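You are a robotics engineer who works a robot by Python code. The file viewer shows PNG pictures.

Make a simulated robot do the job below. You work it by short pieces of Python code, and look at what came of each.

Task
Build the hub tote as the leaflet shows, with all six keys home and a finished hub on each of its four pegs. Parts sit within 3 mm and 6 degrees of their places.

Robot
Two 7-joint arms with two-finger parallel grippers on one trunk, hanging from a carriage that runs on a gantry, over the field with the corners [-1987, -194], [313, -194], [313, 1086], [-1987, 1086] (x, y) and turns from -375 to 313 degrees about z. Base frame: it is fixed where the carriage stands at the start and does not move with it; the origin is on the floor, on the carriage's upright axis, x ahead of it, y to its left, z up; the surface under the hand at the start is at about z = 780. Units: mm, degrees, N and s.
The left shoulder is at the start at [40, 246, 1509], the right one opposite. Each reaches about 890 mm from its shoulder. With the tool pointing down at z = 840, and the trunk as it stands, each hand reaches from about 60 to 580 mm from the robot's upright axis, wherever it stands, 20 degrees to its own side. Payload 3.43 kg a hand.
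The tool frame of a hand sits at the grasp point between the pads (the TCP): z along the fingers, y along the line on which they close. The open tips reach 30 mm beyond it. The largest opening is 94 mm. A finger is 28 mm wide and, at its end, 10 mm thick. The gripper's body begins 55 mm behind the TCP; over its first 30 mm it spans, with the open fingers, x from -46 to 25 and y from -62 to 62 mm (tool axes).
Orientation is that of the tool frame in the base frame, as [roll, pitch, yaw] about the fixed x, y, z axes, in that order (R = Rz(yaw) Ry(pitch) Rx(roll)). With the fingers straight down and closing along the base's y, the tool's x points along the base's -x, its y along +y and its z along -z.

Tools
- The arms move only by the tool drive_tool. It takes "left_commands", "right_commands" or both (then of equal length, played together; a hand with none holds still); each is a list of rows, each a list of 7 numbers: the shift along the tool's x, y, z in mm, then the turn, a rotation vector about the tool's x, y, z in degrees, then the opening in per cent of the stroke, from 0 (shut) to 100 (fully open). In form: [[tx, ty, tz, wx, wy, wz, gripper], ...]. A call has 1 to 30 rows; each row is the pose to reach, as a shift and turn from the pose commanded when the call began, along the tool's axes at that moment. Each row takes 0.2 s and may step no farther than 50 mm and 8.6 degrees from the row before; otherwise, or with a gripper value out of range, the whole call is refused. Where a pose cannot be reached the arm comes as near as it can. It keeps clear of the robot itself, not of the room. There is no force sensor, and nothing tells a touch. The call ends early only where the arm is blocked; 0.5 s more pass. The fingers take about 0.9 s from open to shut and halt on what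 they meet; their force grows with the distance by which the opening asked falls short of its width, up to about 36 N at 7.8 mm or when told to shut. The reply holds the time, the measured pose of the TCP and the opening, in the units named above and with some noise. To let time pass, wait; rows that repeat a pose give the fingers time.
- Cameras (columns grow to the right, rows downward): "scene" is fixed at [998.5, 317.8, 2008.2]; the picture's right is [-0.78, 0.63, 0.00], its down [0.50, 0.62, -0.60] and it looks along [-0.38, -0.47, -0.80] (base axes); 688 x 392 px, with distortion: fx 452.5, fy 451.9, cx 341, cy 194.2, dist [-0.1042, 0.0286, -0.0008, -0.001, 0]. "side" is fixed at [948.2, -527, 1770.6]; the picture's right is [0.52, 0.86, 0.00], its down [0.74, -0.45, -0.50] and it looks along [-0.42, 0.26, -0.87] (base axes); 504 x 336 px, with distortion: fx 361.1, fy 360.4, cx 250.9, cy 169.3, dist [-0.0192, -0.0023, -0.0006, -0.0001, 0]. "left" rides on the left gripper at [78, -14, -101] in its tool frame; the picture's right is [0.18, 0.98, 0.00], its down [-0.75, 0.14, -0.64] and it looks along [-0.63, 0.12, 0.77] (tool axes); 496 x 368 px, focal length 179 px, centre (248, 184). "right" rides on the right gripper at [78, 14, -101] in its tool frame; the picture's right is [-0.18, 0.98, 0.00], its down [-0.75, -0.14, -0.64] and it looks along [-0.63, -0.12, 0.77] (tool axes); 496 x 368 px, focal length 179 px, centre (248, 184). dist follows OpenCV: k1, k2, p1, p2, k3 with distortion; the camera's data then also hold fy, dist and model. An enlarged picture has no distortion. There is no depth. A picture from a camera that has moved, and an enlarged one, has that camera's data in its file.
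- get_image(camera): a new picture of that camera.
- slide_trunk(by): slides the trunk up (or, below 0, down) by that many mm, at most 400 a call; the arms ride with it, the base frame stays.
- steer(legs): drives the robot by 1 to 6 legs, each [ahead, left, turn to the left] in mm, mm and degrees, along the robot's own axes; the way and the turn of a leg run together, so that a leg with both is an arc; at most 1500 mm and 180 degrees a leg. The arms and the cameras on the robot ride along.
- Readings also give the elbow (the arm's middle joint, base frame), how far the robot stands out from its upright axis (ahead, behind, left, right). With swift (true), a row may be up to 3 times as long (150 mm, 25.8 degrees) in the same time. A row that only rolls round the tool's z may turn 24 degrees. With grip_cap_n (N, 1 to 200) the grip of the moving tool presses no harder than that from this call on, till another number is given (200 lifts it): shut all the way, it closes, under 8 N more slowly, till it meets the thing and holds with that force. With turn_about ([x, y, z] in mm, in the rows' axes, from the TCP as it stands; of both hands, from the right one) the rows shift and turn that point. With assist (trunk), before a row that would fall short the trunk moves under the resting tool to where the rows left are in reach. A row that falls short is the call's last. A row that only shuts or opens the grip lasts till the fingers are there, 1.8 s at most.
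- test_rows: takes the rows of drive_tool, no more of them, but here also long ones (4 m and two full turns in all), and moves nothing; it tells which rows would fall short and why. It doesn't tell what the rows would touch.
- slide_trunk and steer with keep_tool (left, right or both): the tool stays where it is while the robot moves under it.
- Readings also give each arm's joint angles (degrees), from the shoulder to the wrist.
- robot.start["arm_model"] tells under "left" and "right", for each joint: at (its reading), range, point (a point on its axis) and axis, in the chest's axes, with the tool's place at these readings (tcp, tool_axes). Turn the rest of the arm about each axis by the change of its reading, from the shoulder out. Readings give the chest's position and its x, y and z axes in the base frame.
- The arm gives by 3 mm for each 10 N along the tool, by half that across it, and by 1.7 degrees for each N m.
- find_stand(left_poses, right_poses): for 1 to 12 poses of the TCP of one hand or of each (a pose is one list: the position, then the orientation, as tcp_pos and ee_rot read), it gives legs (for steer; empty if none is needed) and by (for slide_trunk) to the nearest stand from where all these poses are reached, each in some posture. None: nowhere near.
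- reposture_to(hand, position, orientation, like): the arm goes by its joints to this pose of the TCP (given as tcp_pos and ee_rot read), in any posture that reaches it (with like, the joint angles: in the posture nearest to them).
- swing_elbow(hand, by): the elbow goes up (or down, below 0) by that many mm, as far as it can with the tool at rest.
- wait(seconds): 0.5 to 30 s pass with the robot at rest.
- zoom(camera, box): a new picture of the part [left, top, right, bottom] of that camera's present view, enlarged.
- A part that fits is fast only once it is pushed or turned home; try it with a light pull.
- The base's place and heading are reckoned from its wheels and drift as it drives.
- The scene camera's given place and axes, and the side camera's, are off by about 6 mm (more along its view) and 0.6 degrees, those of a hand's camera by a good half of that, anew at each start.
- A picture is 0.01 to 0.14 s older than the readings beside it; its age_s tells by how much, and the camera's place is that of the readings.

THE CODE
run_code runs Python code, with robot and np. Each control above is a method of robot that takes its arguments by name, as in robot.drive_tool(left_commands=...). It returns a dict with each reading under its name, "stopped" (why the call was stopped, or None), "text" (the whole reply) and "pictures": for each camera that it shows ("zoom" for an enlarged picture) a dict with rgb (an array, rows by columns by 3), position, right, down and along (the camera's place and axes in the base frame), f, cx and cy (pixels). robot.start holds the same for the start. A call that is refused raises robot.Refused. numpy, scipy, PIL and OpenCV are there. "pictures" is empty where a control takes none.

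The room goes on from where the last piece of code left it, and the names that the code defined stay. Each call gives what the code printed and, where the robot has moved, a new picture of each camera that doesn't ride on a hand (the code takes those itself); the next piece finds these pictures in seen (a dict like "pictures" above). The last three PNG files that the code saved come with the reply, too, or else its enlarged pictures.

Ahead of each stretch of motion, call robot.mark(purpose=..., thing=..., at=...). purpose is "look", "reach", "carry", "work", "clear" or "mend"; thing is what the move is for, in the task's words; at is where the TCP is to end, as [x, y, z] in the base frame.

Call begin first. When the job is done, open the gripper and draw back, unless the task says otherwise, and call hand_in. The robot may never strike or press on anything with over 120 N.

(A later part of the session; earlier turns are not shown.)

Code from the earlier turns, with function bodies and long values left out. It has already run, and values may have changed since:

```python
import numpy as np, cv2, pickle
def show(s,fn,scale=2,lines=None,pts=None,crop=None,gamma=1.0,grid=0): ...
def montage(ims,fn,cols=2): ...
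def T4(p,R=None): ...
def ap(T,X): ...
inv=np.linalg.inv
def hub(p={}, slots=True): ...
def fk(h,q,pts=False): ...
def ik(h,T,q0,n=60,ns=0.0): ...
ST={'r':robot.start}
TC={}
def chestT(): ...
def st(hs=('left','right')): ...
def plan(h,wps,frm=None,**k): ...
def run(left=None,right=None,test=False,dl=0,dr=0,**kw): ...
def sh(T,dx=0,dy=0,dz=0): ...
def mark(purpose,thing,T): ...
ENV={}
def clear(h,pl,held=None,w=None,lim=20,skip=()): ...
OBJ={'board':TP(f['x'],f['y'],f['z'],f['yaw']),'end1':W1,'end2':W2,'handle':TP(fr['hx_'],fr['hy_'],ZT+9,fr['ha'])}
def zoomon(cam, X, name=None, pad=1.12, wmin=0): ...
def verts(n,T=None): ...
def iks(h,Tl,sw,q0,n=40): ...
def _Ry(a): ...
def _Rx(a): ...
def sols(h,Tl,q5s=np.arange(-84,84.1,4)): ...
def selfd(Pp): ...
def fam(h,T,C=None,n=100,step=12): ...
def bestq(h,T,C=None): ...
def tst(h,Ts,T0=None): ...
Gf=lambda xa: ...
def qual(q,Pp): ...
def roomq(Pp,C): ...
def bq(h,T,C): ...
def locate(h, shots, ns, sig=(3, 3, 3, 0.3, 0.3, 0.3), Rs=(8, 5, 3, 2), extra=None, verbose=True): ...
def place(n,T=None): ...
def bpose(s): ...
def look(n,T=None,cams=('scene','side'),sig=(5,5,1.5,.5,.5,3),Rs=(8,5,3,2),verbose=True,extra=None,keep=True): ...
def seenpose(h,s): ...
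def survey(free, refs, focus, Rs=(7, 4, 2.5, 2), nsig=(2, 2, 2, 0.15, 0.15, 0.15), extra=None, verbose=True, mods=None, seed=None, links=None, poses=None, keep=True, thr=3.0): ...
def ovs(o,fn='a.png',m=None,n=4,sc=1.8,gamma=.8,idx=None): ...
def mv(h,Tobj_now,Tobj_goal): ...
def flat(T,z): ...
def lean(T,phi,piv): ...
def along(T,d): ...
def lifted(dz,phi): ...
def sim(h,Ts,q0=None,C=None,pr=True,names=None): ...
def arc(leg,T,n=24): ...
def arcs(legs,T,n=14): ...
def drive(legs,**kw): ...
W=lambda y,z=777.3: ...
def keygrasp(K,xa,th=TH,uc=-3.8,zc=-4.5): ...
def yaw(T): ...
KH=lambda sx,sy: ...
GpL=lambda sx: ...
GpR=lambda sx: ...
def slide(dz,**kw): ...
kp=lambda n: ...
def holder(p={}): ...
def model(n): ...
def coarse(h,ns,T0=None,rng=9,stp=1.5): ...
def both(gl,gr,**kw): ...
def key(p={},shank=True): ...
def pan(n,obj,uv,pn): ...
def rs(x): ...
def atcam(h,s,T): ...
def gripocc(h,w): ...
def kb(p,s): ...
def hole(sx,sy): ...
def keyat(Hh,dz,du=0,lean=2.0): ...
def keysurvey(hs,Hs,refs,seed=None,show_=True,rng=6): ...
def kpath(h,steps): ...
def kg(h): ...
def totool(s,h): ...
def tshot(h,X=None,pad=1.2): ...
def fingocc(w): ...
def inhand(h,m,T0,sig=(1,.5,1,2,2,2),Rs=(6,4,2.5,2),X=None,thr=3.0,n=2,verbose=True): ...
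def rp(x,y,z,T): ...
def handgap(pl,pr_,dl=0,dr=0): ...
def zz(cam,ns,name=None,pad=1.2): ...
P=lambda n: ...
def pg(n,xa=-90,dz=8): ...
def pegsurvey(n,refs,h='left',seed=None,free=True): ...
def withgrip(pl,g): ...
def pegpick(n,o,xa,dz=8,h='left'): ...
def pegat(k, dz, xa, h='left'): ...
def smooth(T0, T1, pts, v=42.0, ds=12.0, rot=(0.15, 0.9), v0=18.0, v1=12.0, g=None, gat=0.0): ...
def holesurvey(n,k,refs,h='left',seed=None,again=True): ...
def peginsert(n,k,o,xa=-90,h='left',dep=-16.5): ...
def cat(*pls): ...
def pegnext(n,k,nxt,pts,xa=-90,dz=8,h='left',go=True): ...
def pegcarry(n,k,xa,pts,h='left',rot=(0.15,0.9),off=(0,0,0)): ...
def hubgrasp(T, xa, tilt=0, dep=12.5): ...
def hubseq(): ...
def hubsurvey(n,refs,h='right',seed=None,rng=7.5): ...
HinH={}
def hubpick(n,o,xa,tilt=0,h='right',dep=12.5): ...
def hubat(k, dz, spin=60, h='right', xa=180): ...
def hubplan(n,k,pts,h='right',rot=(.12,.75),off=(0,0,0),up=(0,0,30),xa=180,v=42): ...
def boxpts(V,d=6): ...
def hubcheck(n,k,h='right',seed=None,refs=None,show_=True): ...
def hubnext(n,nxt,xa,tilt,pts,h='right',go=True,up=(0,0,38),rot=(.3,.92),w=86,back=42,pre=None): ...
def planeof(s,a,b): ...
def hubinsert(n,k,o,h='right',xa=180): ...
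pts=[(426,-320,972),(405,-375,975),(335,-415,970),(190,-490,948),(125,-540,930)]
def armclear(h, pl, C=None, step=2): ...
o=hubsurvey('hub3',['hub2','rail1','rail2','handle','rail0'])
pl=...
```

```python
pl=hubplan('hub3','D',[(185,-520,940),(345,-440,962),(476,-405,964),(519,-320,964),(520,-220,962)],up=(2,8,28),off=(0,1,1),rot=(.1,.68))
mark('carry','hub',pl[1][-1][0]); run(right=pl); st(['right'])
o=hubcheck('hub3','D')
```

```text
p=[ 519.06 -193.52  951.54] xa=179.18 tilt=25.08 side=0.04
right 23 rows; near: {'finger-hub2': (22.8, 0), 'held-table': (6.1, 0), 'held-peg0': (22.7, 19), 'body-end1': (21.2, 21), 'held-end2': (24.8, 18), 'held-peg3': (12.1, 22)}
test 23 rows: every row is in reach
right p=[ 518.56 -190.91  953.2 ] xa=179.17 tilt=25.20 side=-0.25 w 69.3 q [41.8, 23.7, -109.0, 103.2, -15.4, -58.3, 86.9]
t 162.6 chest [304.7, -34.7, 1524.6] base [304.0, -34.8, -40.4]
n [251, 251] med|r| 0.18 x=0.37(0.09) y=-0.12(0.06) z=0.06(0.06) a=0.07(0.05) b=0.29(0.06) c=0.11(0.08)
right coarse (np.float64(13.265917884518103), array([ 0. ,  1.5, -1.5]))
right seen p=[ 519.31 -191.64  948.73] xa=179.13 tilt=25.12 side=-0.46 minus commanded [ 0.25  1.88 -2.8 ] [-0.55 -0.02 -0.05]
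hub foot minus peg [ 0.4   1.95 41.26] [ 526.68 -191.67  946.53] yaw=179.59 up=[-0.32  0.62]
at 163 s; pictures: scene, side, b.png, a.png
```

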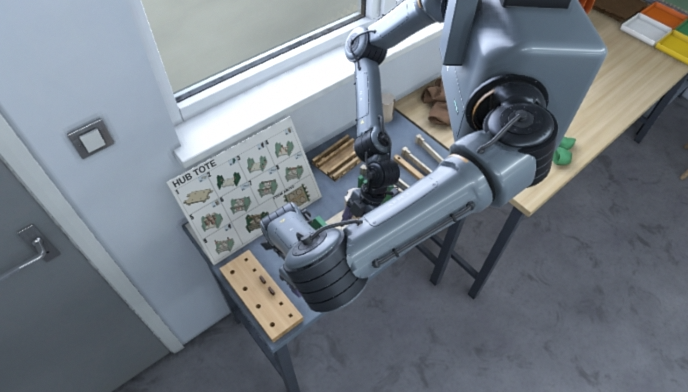

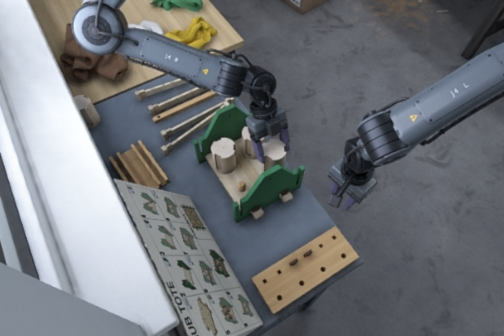

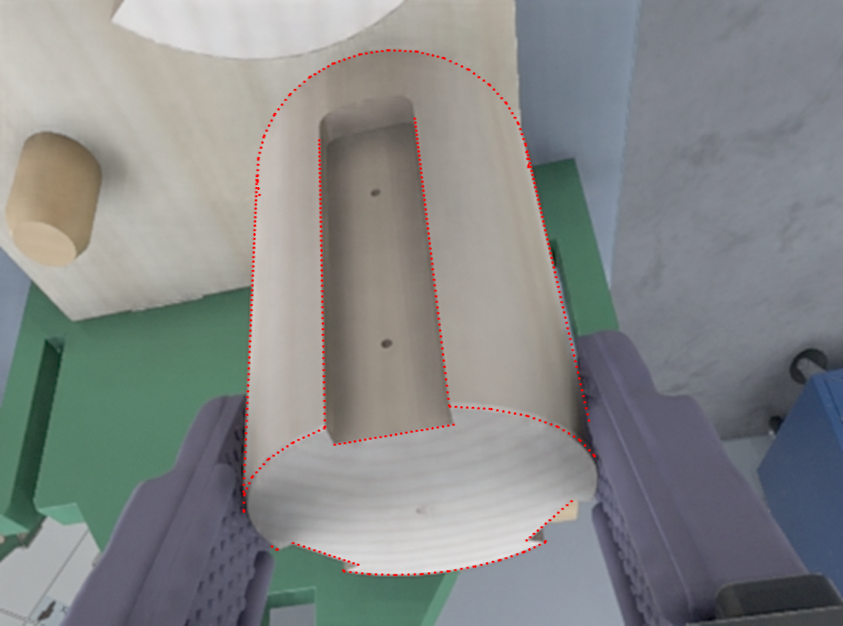

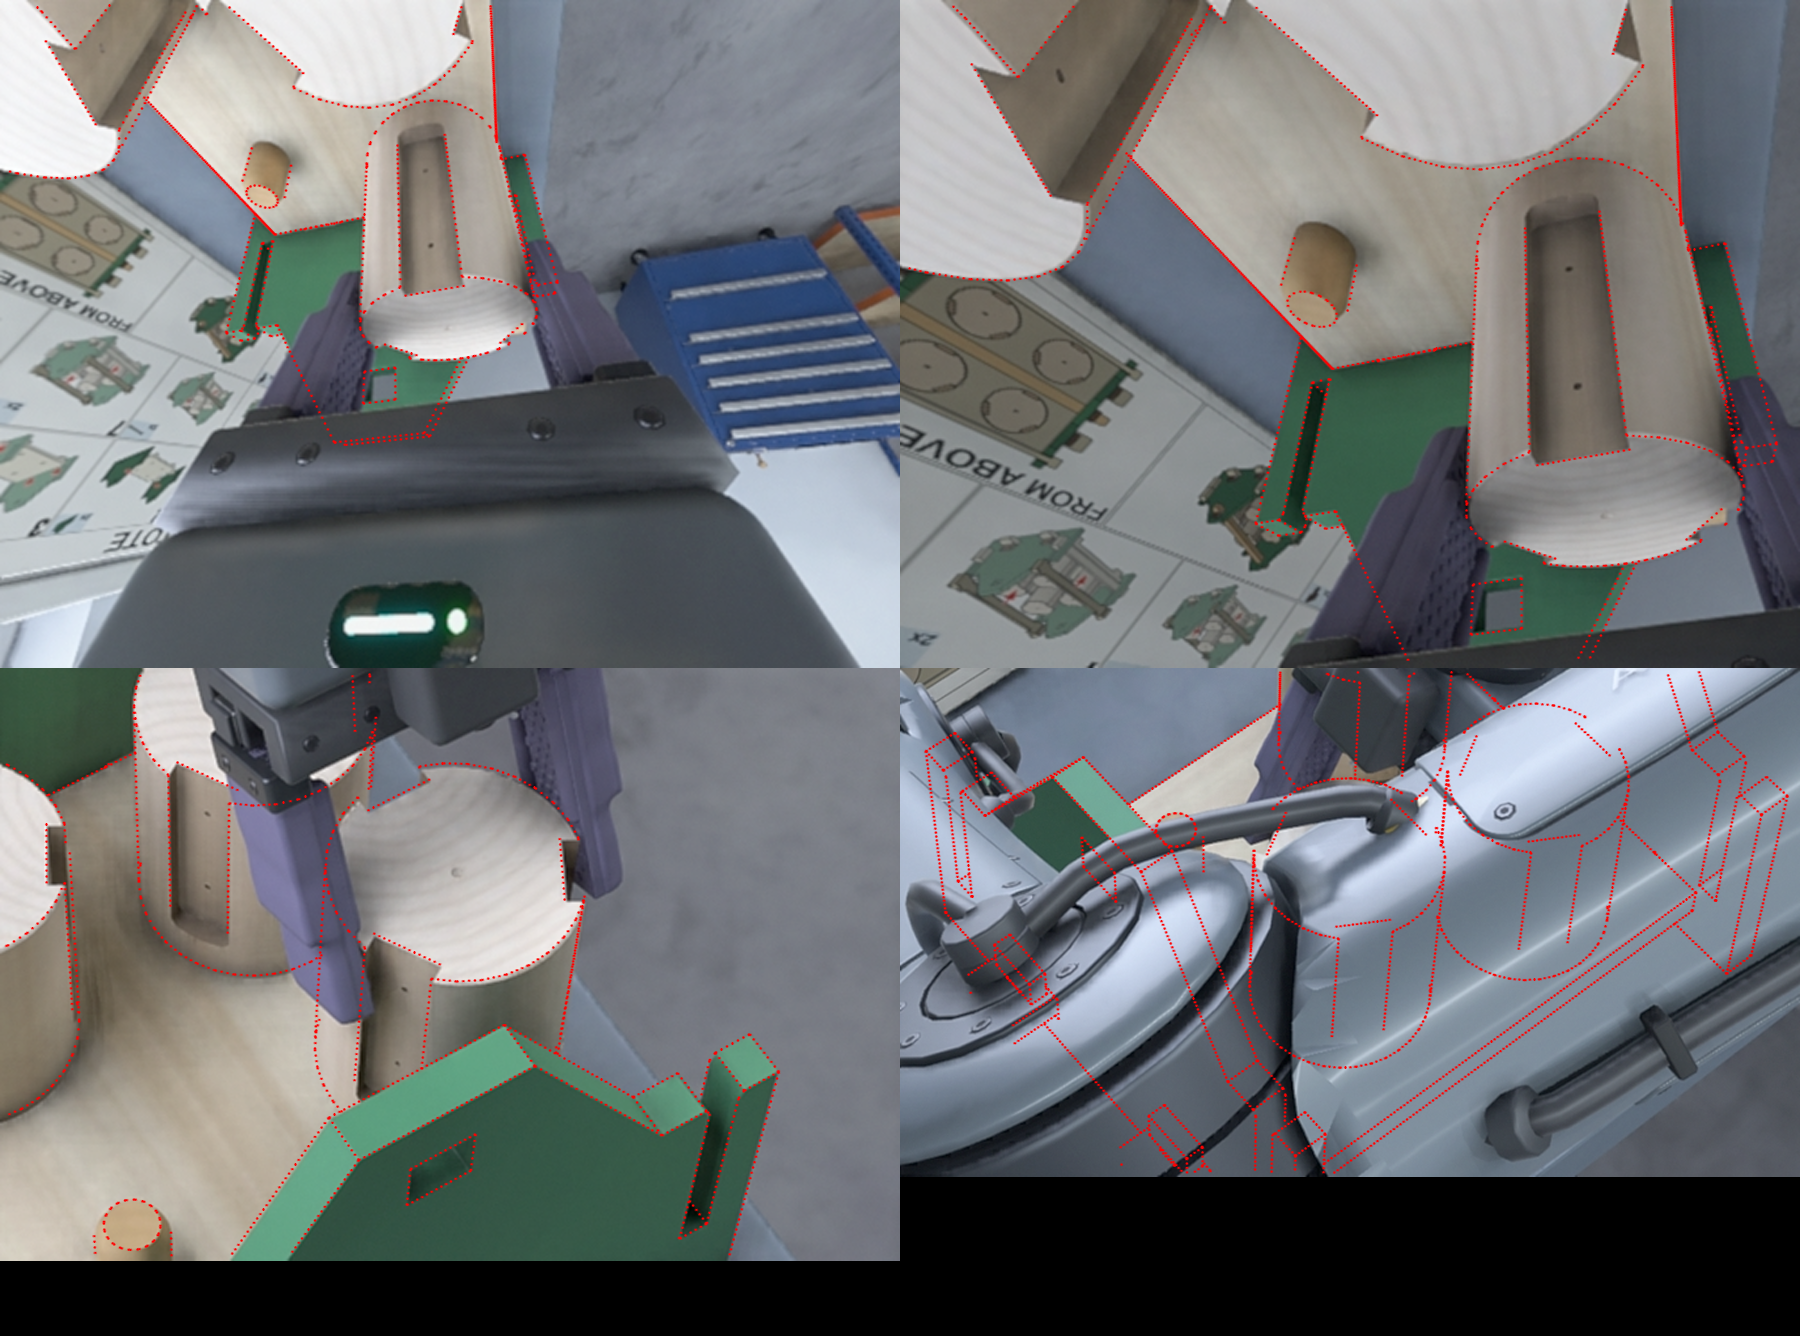

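```python
clear('right',plan('right',[hubat('D',-1)],frm=o['right']),w=70,skip=('hub3',),lim=30)
o=hubinsert('hub3','D',o)
```

```text
right 3 rows; near: {'body-end1': (13.5, 2), 'finger-peg3': (29.6, 2)}
n [232, 232] med|r| 0.15 x=-0.13(0.09) y=0.09(0.06) z=-0.03(0.06) a=-0.04(0.05) b=0.05(0.07) c=-0.06(0.08)
right seen p=[ 519.16 -194.4   927.82] xa=179.10 tilt=24.67 side=-0.14 minus commanded [-0.28  0.23  0.3 ] [-0.26  0.12  0.03]
hub foot minus peg [-0.27 -0.24 20.25] [ 526.65 -194.52  925.53] yaw=179.49 up=[0.07 0.23]
right 5 rows; near: {'body-end1': (12.8, 4)}
right p=[ 518.86 -194.01  911.1 ] xa=179.12 tilt=25.00 side=0.25 w 69.3 q [40.2, 21.4, -111.8, 95.3, -9.6, -53.0, 83.8]
t 165.3 chest [304.7, -34.8, 1524.8] base [304.0, -34.8, -40.4]
n [180, 181] med|r| 0.15 x=0.08(0.10) y=-0.08(0.07) z=0.02(0.07) a=0.10(0.08) b=-0.05(0.08) c=0.06(0.10)
right seen p=[ 519.89 -194.35  908.1 ] xa=179.05 tilt=24.80 side=0.09 minus commanded [0.57 0.2  3.05] [ 0.03 -0.06 -0.08]
hub foot minus peg [0.53 0.17 0.58] [ 527.3  -194.37  905.85] yaw=179.51 up=[-0.02  0.06]
at 165 s; pictures: scene, side, b.png, a.png
```

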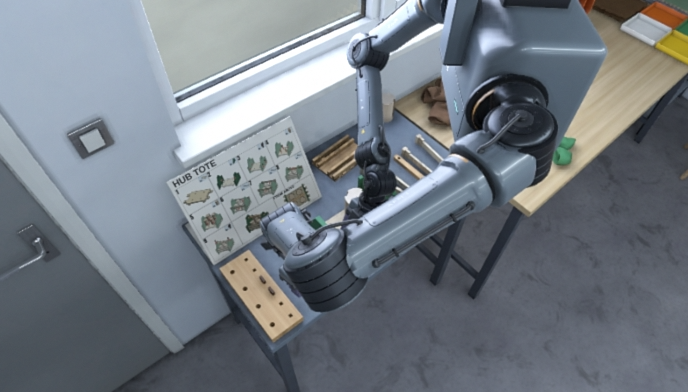

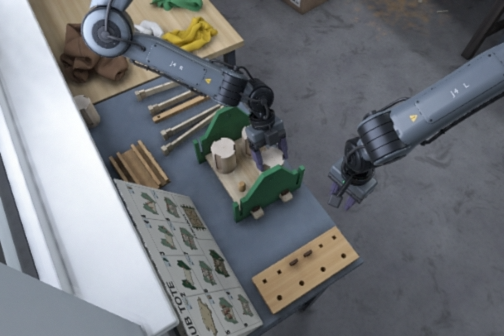

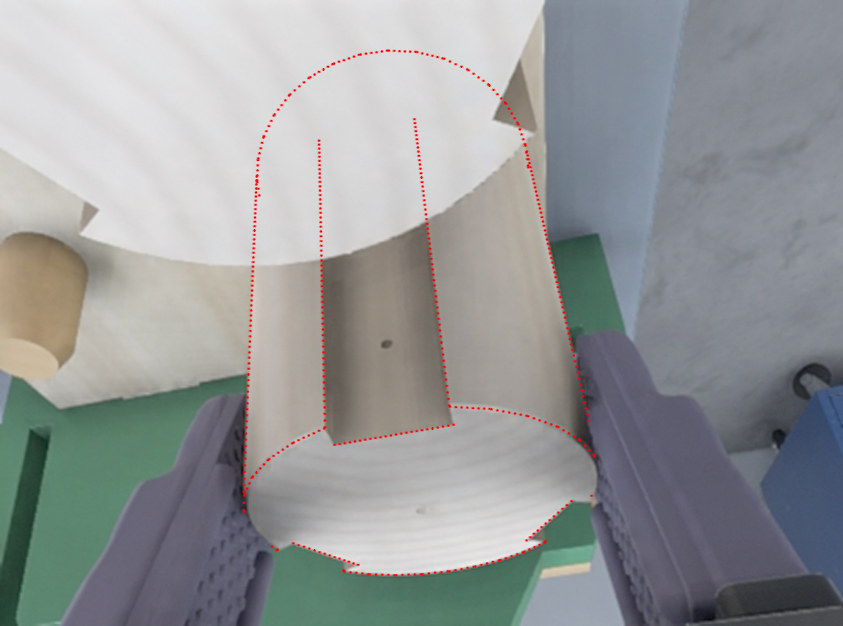

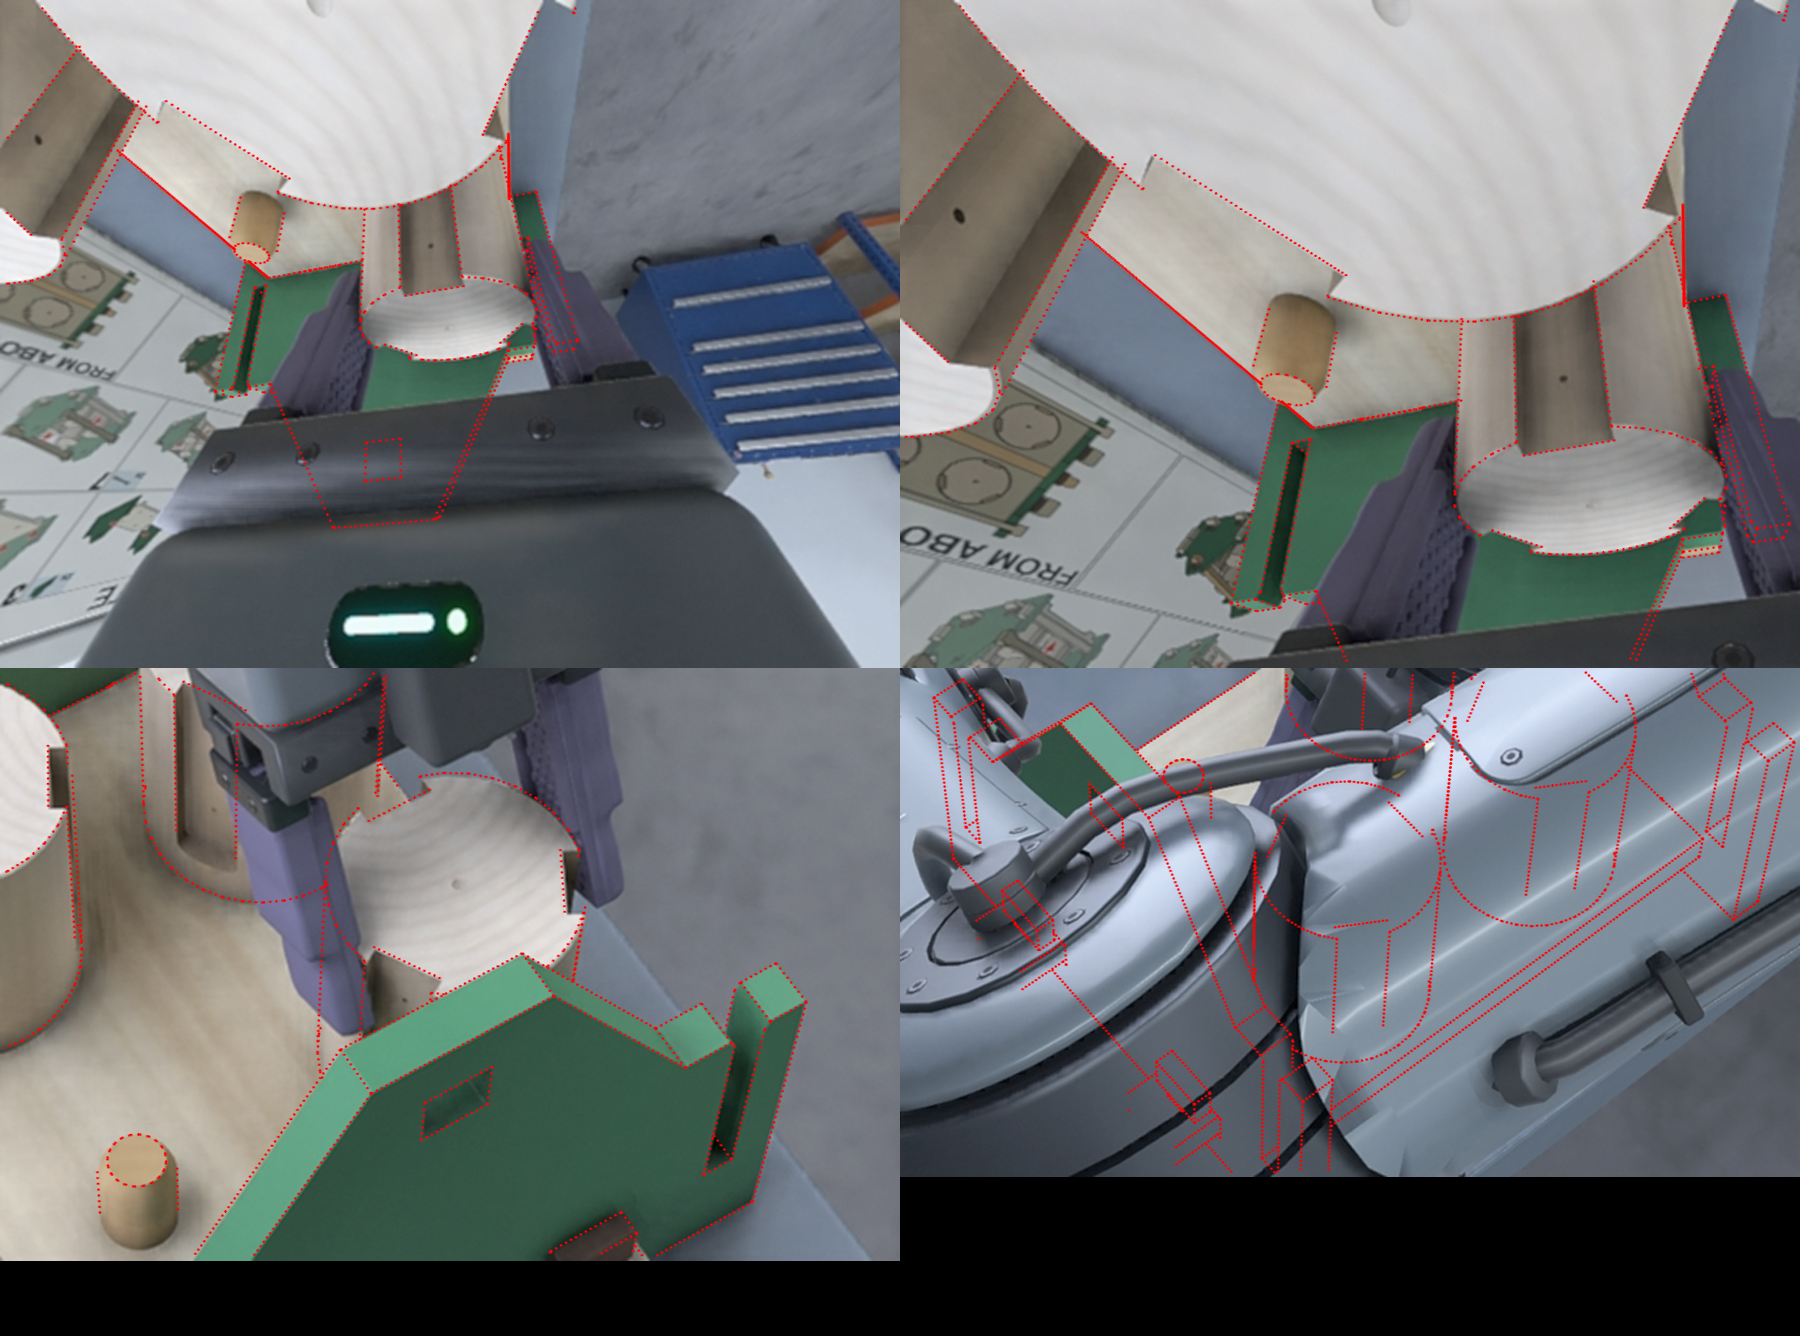

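```python
place('hub3',OBJ['hub3'])
for xa,tl,xp in((56.25,30,120),(86.25,27,150),(116.25,29,180)):
    print('---',xa,tl,xp)
    G=hubgrasp(OBJ['hub2'],xa,tl); Gp=T4(-G[:3,2]*45)@G
    pl=plan('right',[G],frm=Gp); clear('right',pl,w=85,lim=40,skip=('table',)); 
    pl2=plan('right',[rp(330,-430,960,TC['right']),Gp,G]); armclear('right',pl2)
    Pq=hubgrasp(T4([*P('peg0')[:2],905.3]),xp,tl)
    clear('right',plan('right',[Pq],frm=sh(Pq,0,0,50)),w=83,lim=25)
    sim('right',[rp(330,-430,960,TC['right']),Gp,G,rp(330,-430,960,Pq),Pq])
```

```text
--- 56.25 30 120
right 3 rows; near: {'finger-wall': (10.0, 2), 'finger-hub2': (8.0, 2), 'body-sill': (21.3, 2), 'body-wall': (36.1, 2), 'body-hub2': (32.4, 2)}
forearm surface to {'end1': (38, 0), 'end2': (91, 0), 'sill': (15, 26)} end q [  6.  72. -82.  83. -10. -41. 172.]
right 3 rows; near: {'finger-end2': (6.6, 2), 'finger-hub1': (5.5, 2), 'body-end2': (19.9, 2), 'finger-hub3': (19.0, 2)}
   0 [  56   67 -127  113    3  -26   65] minqual 19 self 216 elbow [  69 -553 1421] 
   1 [-13  76 -58  95 -12 -48 168] minqual 2 self 225 elbow [ -41 -486 1417] 
   2 [-11  70 -59  83 -10 -42 163] minqual 5 self 219 elbow [ -34 -474 1382] 
   3 [ 10  59 -84 115  30 -61  80] minqual 8 self 206 elbow [  25 -481 1329] 
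   4 [ 19  19 -90  86  38 -74  72] minqual 30 self 128 elbow [ 204 -376 1211] 
--- 86.25 27 150
right 3 rows; near: {'finger-hub2': (8.0, 2), 'body-sill': (25.8, 2), 'finger-wall': (33.0, 2), 'body-hub2': (34.6, 2)}
forearm surface to {'end1': (38, 0), 'end2': (91, 0), 'sill': (20, 22)} end q [  27.   72. -120.   82.   17.  -31.  147.]
right 3 rows; near: {'finger-end2': (19.5, 2), 'finger-hub3': (6.6, 2), 'body-end1': (20.5, 2), 'finger-hub1': (20.4, 2)}
   0 [  56   67 -127  113    3  -26   65] minqual 19 self 216 elbow [  69 -553 1421] 
   1 [  33   79 -126   93   19  -35  143] minqual 17 self 227 elbow [ -12 -518 1440] 
   2 [  31   72 -126   82   17  -31  149] minqual 14 self 221 elbow [  11 -519 1403] 
   3 [  51   63 -129  115   17  -44   85] minqual 14 self 212 elbow [  81 -549 1400] 
   4 [  40   27 -108   94   -7  -60  103] minqual 19 self 147 elbow [ 242 -471 1278] 
--- 116.25 29 180
right 3 rows; near: {'finger-wall': (14.8, 2), 'finger-hub2': (8.0, 2), 'body-sill': (23.1, 2), 'body-hub2': (33.1, 2)}
forearm surface to {'end1': (38, 0), 'end2': (91, 0), 'sill': (19, 19)} end q [  21.   70. -124.   73.   36.  -17.  120.]
right 3 rows; near: {'finger-hub3': (11.5, 2), 'body-end1': (-1.9, 2)}
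   0 [  56   67 -127  113    3  -26   65] minqual 19 self 216 elbow [  69 -553 1421] 
   1 [  28   77 -133   84   40  -20  115] minqual 13 self 225 elbow [ -13 -512 1426] 
   2 [  26   69 -132   73   38  -19  122] minqual 14 self 219 elbow [   8 -510 1388] 
   3 [  57   66 -133  112   12  -23   62] minqual 11 self 216 elbow [  72 -554 1422] 
   4 [  49   30 -120   95   -2  -41   82] minqual 14 self 156 elbow [ 250 -503 1313]
at 165 s; pictures: none, as the robot has not moved
```

```python
pts=[(518,-228,972),(490,-320,975),(420,-400,972),(300,-450,962),(120,-520,942),(22,-562,926)]
pl=hubnext('hub3','hub2',86.25,27,pts,go=False,up=(0,0,47),rot=(.2,.85),w=85,back=45)
armclear('right',pl)
```

```text
right 22 rows; near: {'finger-hub3': (6.5, 1), 'body-end1': (13.5, 0), 'finger-hub2': (13.2, 21)}
right 3 rows; near: {'finger-hub2': (8.0, 2)}
test 22 rows: every row is in reach
forearm surface to {'end1': (47, 0), 'end2': (83, 1), 'sill': (40, 21)} end q [  20.   80. -111.   93.   18.  -34.  140.]
at 165 s; pictures: scene, side
```

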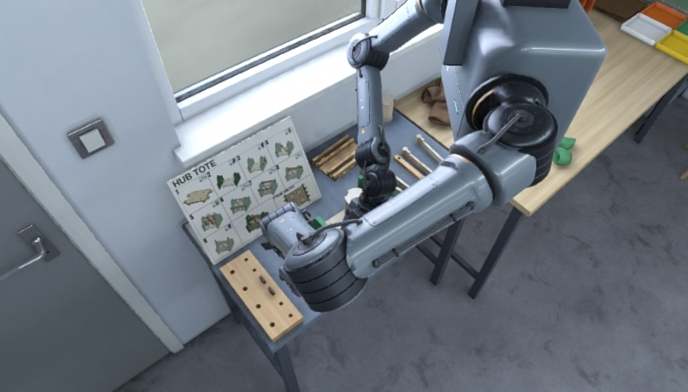

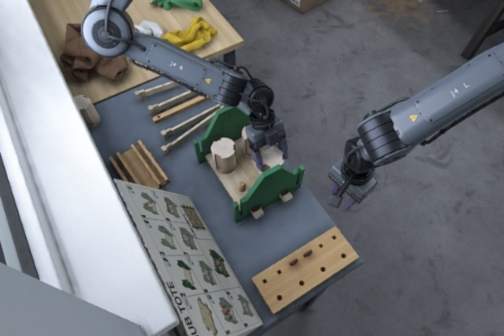

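```python
pl=hubnext('hub3','hub2',86.25,27,pts,up=(0,0,48),rot=(.2,.85),w=85,back=45)
o=hubsurvey('hub2',['rail3','rail2','handle'])
zs=[zoomon(c,np.r_[verts('hub2'),[[14,-520,1150]]],pad=1.2) for c in('scene','side')]
montage([show(s,None,800/s['rgb'].shape[1]) for s in zs],'c.png')
```

```text
right 22 rows; near: {'finger-hub3': (6.7, 1), 'body-end1': (13.5, 0), 'finger-hub2': (13.2, 21)}
right 3 rows; near: {'finger-hub2': (8.0, 2)}
test 22 rows: every row is in reach
right p=[  16.53 -574.37  911.9 ] xa=86.58 tilt=26.20 side=0.16 w 85.3 q [22.3, 80.1, -112.8, 92.7, 17.2, -32.9, 140.2]
t 170.9 chest [304.8, -34.6, 1524.0] base [304.0, -34.8, -40.4]
right coarse (np.float64(12.167726242928682), array([ 1.5,  1.5, -4.5]))
hub2 [  14.44 -599.66  871.42] yaw=-4.52 up=[0. 0.]
right seen p=[  17.18 -571.88  909.18] xa=86.25 tilt=26.91 side=0.02 minus commanded [ 1.08  0.12 -5.43] [ 0.08 -0.03 -0.  ]
at 171 s; pictures: scene, side, a.png, c.png
```

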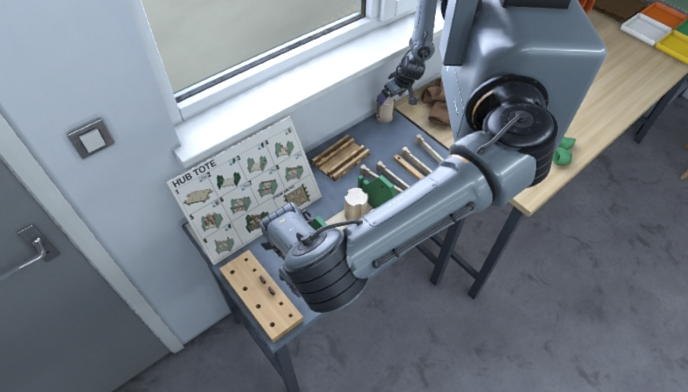

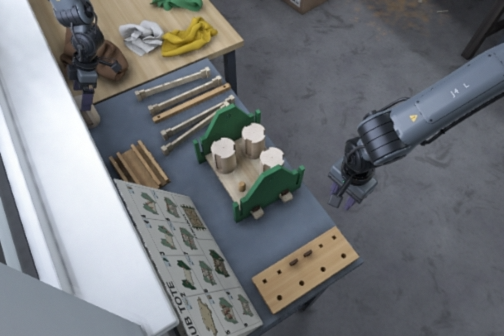

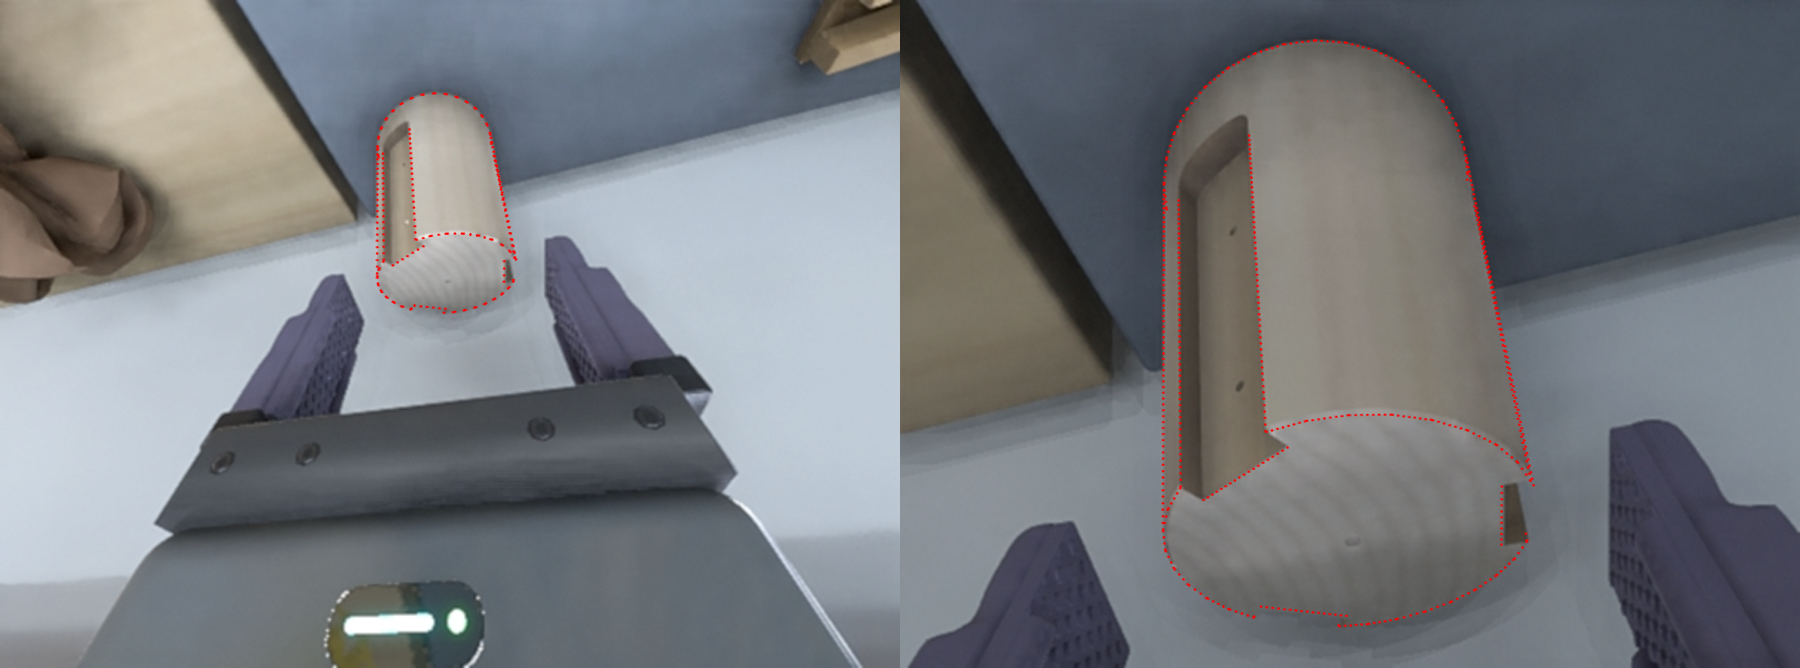

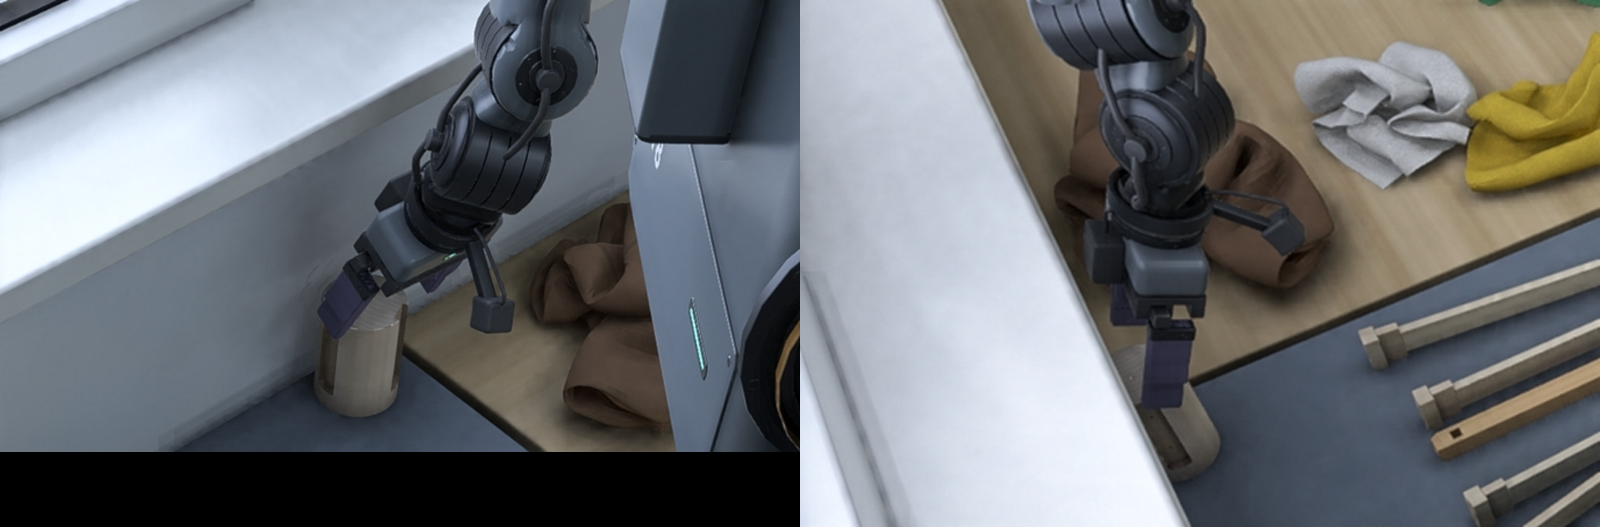

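```python
hubpick('hub2',o,85.5,27)
HinH['right'],im=inhand('right',hub(),HinH['right'],sig=(1,1,1,.5,.5,1.5))
pl=hubplan('hub2','B',[(80,-548,932),(330,-455,960),(470,-418,962),(516,-340,962)],up=(2,10,26),off=(0,0,3),rot=(.1,.75),xa=150)
armclear('right',pl)
```

```text
right 5 rows; near: {'finger-hub2': (7.7, 1)}
right p=[  14.83 -593.17  877.6 ] xa=85.45 tilt=26.60 side=-0.08 w 67.9 q [20.9, 74.1, -111.4, 82.9, 14.8, -30.3, 144.7]
t 173.4 chest [304.7, -34.7, 1524.0] base [304.0, -34.8, -40.4]
n [260, 257] med|r| 0.17 x=0.45(0.06) y=0.06(0.11) z=-0.26(0.10) a=0.31(0.06) b=-0.32(0.05) c=0.17(0.10)
hub in hand [-5.5   0.45  6.57] [-0.46 -0.01 -0.89] implied [  14.89 -599.63  871.16] yaw=-4.35 up=[-0.34 -0.29]
n [256, 256] med|r| 0.16 x=-0.04(0.06) y=-0.02(0.12) z=-0.03(0.10) a=0.00(0.06) b=-0.01(0.05) c=-0.01(0.10)
p=[ 519.72 -291.27  954.62] xa=149.39 tilt=27.32 side=-0.29
right 20 rows; near: {'held-table': (5.1, 0), 'held-wall': (21.7, 0), 'held-leaflet': (16.1, 12), 'held-peg0': (13.7, 19), 'finger-end2': (22.5, 19), 'finger-hub3': (24.6, 19)}
test 20 rows: every row is in reach
forearm surface to {'sill': (24, 0), 'end1': (82, 19), 'end2': (81, 19)} end q [  41.   30. -103.  103.  -16.  -66.  108.]
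at 173 s; pictures: scene, side, b.png
```

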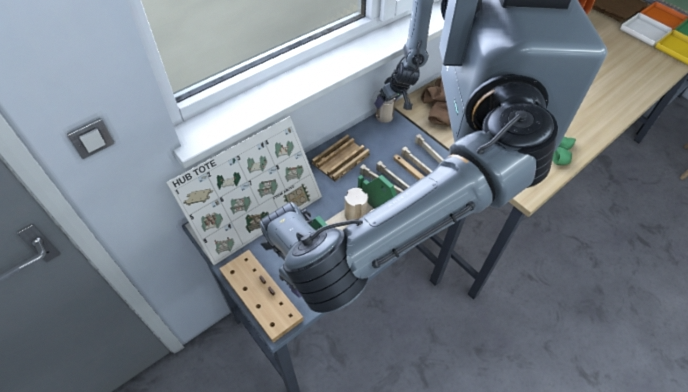

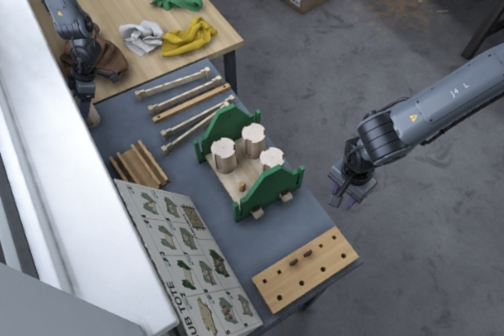

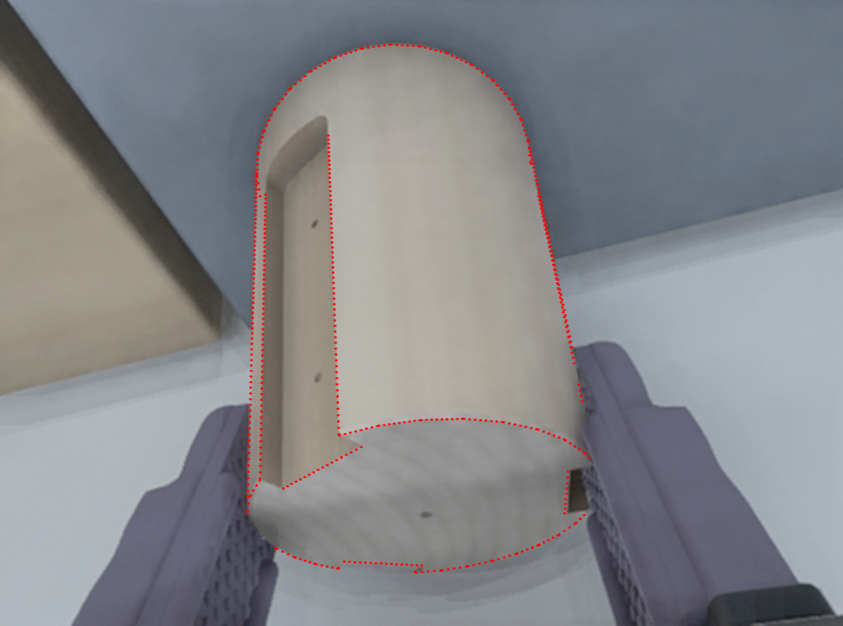

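```python
pl=hubplan('hub2','B',[(80,-545,932),(330,-438,960),(466,-400,962),(515,-335,962)],up=(2,10,26),off=(0,0,3),rot=(.1,.75),xa=150)
mark('carry','hub',pl[1][-1][0]); run(right=pl); st(['right'])
o=hubcheck('hub2','B')
clear('right',plan('right',[hubat('B',-1,xa=150)],frm=o['right']),w=68,skip=('hub2',),lim=30)
```

```text
p=[ 519.72 -291.27  954.62] xa=149.39 tilt=27.32 side=-0.29
right 20 rows; near: {'held-table': (5.0, 0), 'held-wall': (21.6, 0), 'body-end1': (22.8, 14), 'held-peg0': (13.7, 19), 'finger-end2': (22.5, 19), 'finger-hub3': (24.6, 19)}
test 20 rows: every row is in reach
right p=[ 520.15 -290.11  961.2 ] xa=149.89 tilt=27.20 side=0.16 w 67.9 q [37.2, 32.1, -98.5, 104.7, -13.0, -66.3, 100.6]
t 177.7 chest [304.7, -34.6, 1524.1] base [304.0, -34.8, -40.4]
n [265, 263] med|r| 0.19 x=0.09(0.05) y=0.31(0.09) z=0.26(0.07) a=-0.19(0.06) b=0.02(0.05) c=-0.00(0.10)
right coarse (np.float64(12.62437839499769), array([0. , 1.5, 4.5]))
right seen p=[ 519.63 -290.97  959.33] xa=149.61 tilt=27.27 side=-0.01 minus commanded [-0.09  0.29  4.72] [ 0.3  -0.12  0.22]
hub foot minus peg [ 0.15  0.87 50.98] [ 526.43 -294.39  956.25] yaw=59.74 up=[-0.27 -0.18]
right 3 rows; near: {'finger-end2': (22.8, 2), 'finger-hub3': (12.1, 2), 'body-end1': (21.2, 1), 'finger-hub1': (20.6, 2)}
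at 178 s; pictures: scene, side, b.png, a.png
```

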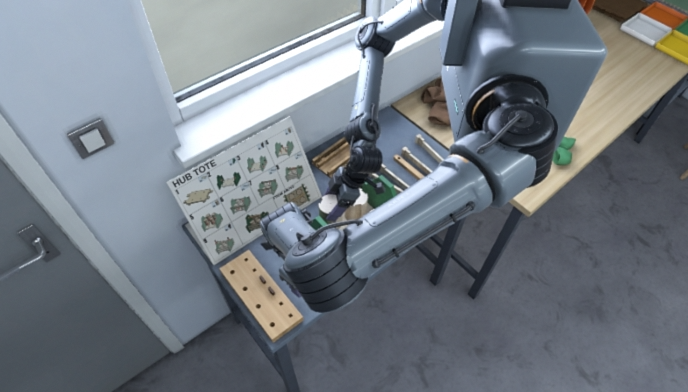

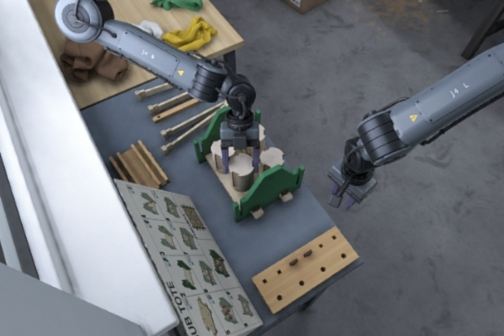

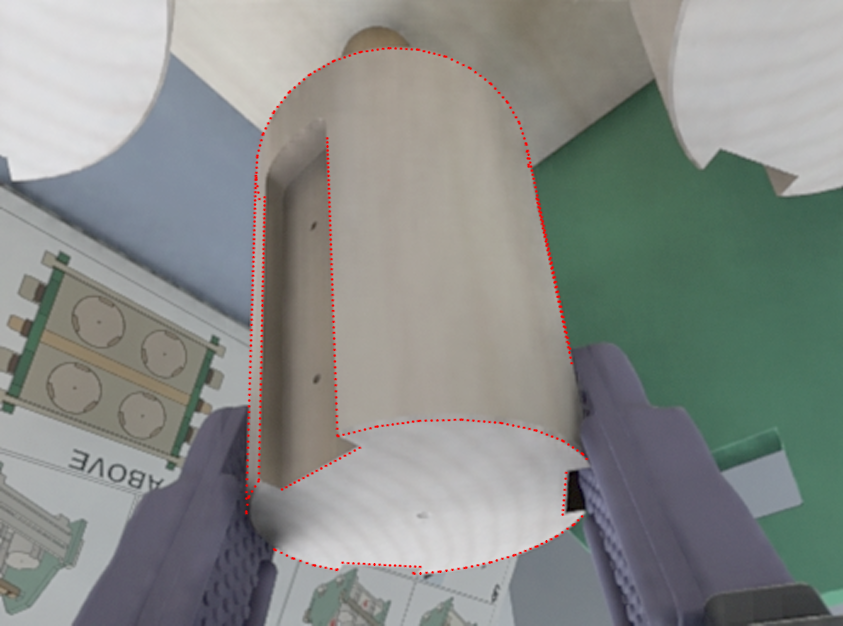

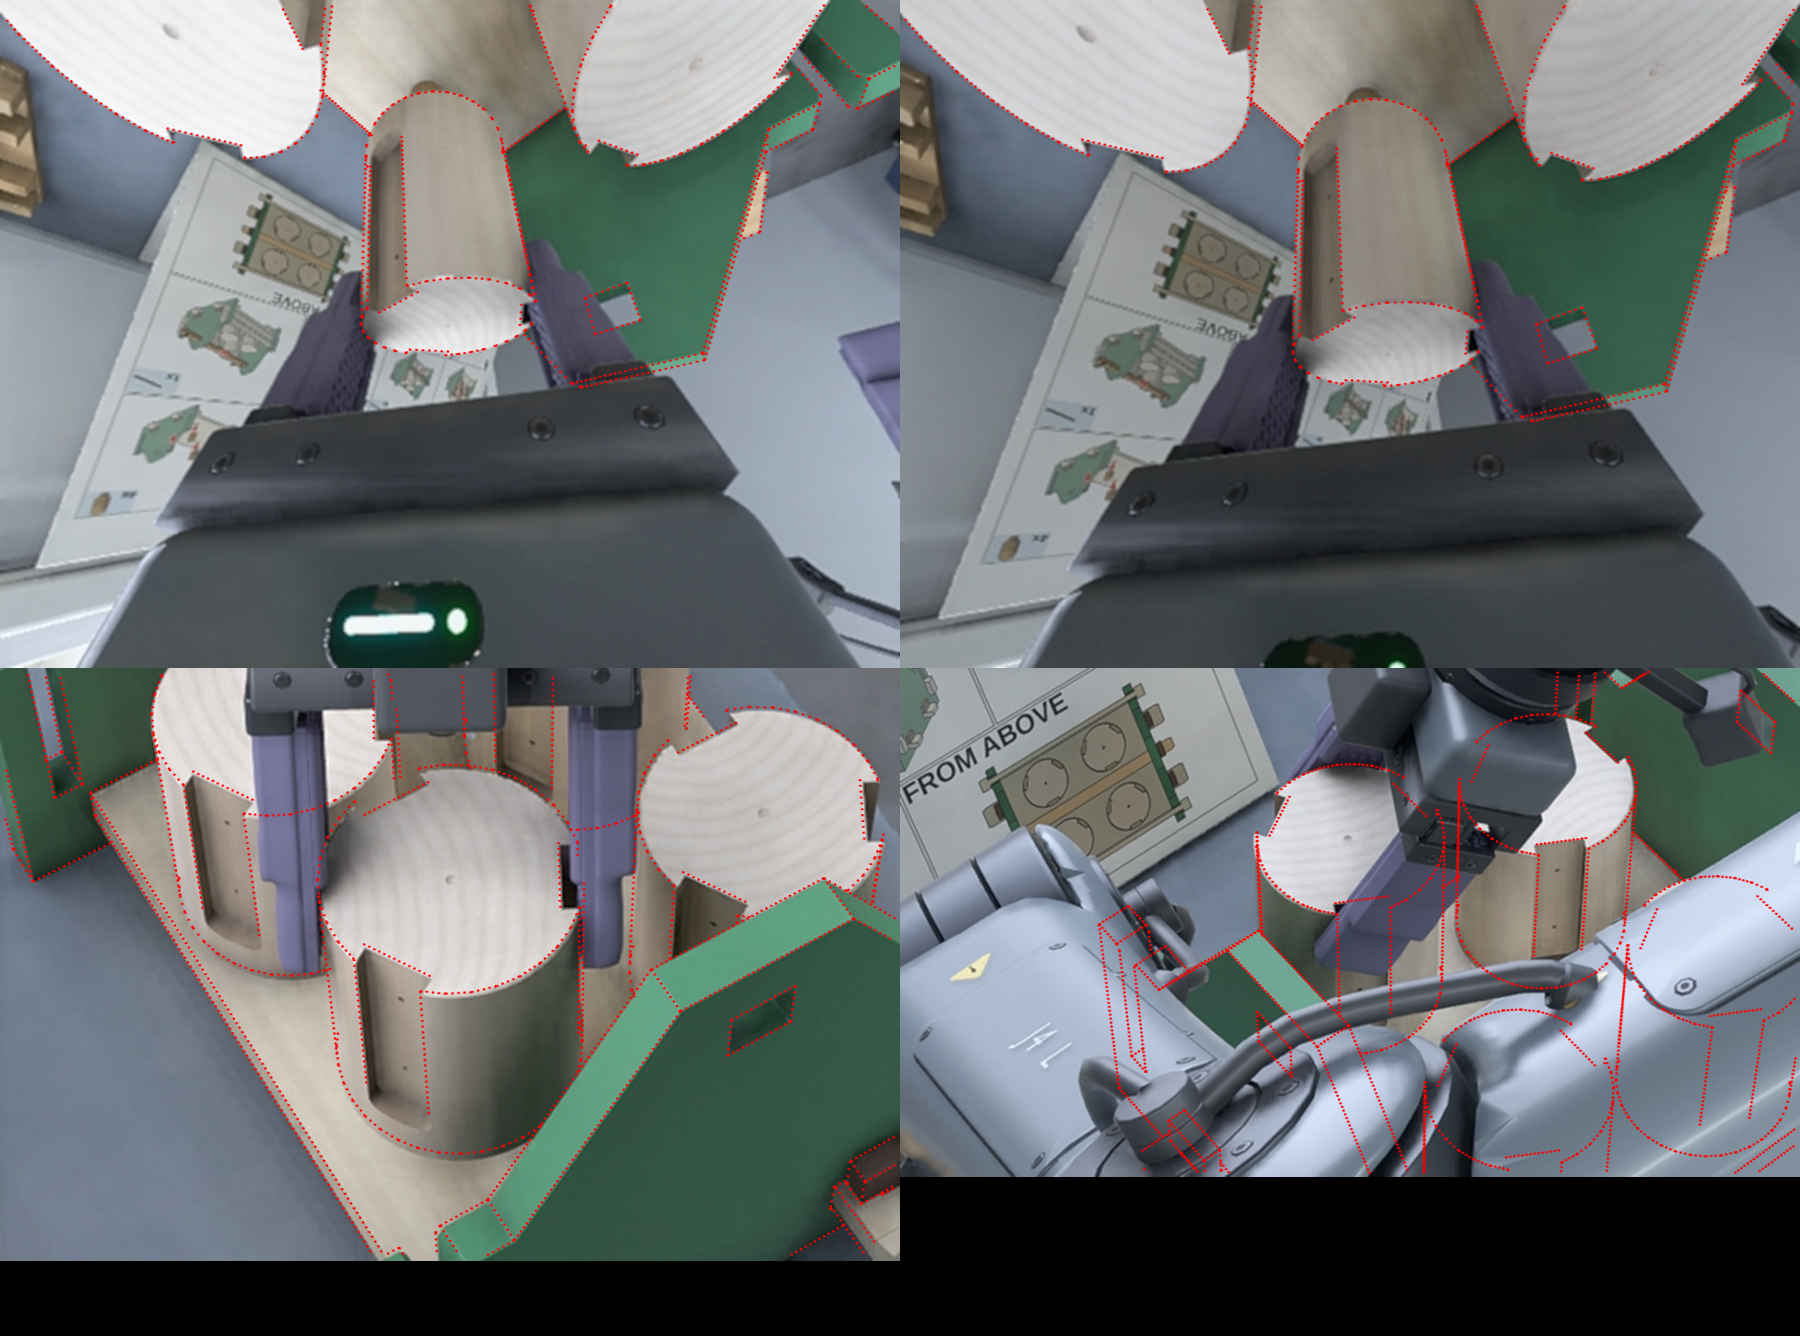

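```python
o=hubinsert('hub2','B',o,xa=150)
```

```text
n [272, 271] med|r| 0.22 x=-0.01(0.05) y=-0.20(0.09) z=-0.02(0.07) a=0.91(0.06) b=-0.19(0.05) c=0.04(0.10)
right seen p=[ 519.22 -292.55  928.09] xa=149.16 tilt=27.02 side=-0.39 minus commanded [-0.73 -1.05 -0.29] [-0.06  0.16 -0.23]
hub foot minus peg [-1.97 -0.26 19.68] [ 526.15 -296.15  924.94] yaw=59.33 up=[ 0.84 -0.56]
right 5 rows; near: {'finger-hub3': (10.5, 4), 'finger-hub1': (18.7, 4)}
right p=[ 518.95 -291.41  912.7 ] xa=149.60 tilt=27.70 side=-0.16 w 67.9 q [38.3, 27.6, -106.2, 94.9, -4.3, -61.2, 99.3]
t 180.6 chest [304.5, -34.9, 1524.3] base [304.0, -34.8, -40.4]
n [248, 248] med|r| 0.21 x=-0.03(0.05) y=0.00(0.09) z=0.04(0.07) a=0.03(0.06) b=0.01(0.05) c=-0.04(0.10)
right seen p=[ 520.03 -290.36  909.12] xa=149.37 tilt=27.75 side=-0.55 minus commanded [0.28 1.   3.33] [0.04 0.3  0.03]
hub foot minus peg [-0.31  1.05  0.83] [ 526.98 -293.99  906.11] yaw=59.51 up=[ 0.34 -0.04]
at 181 s; pictures: scene, side, b.png, a.png
```

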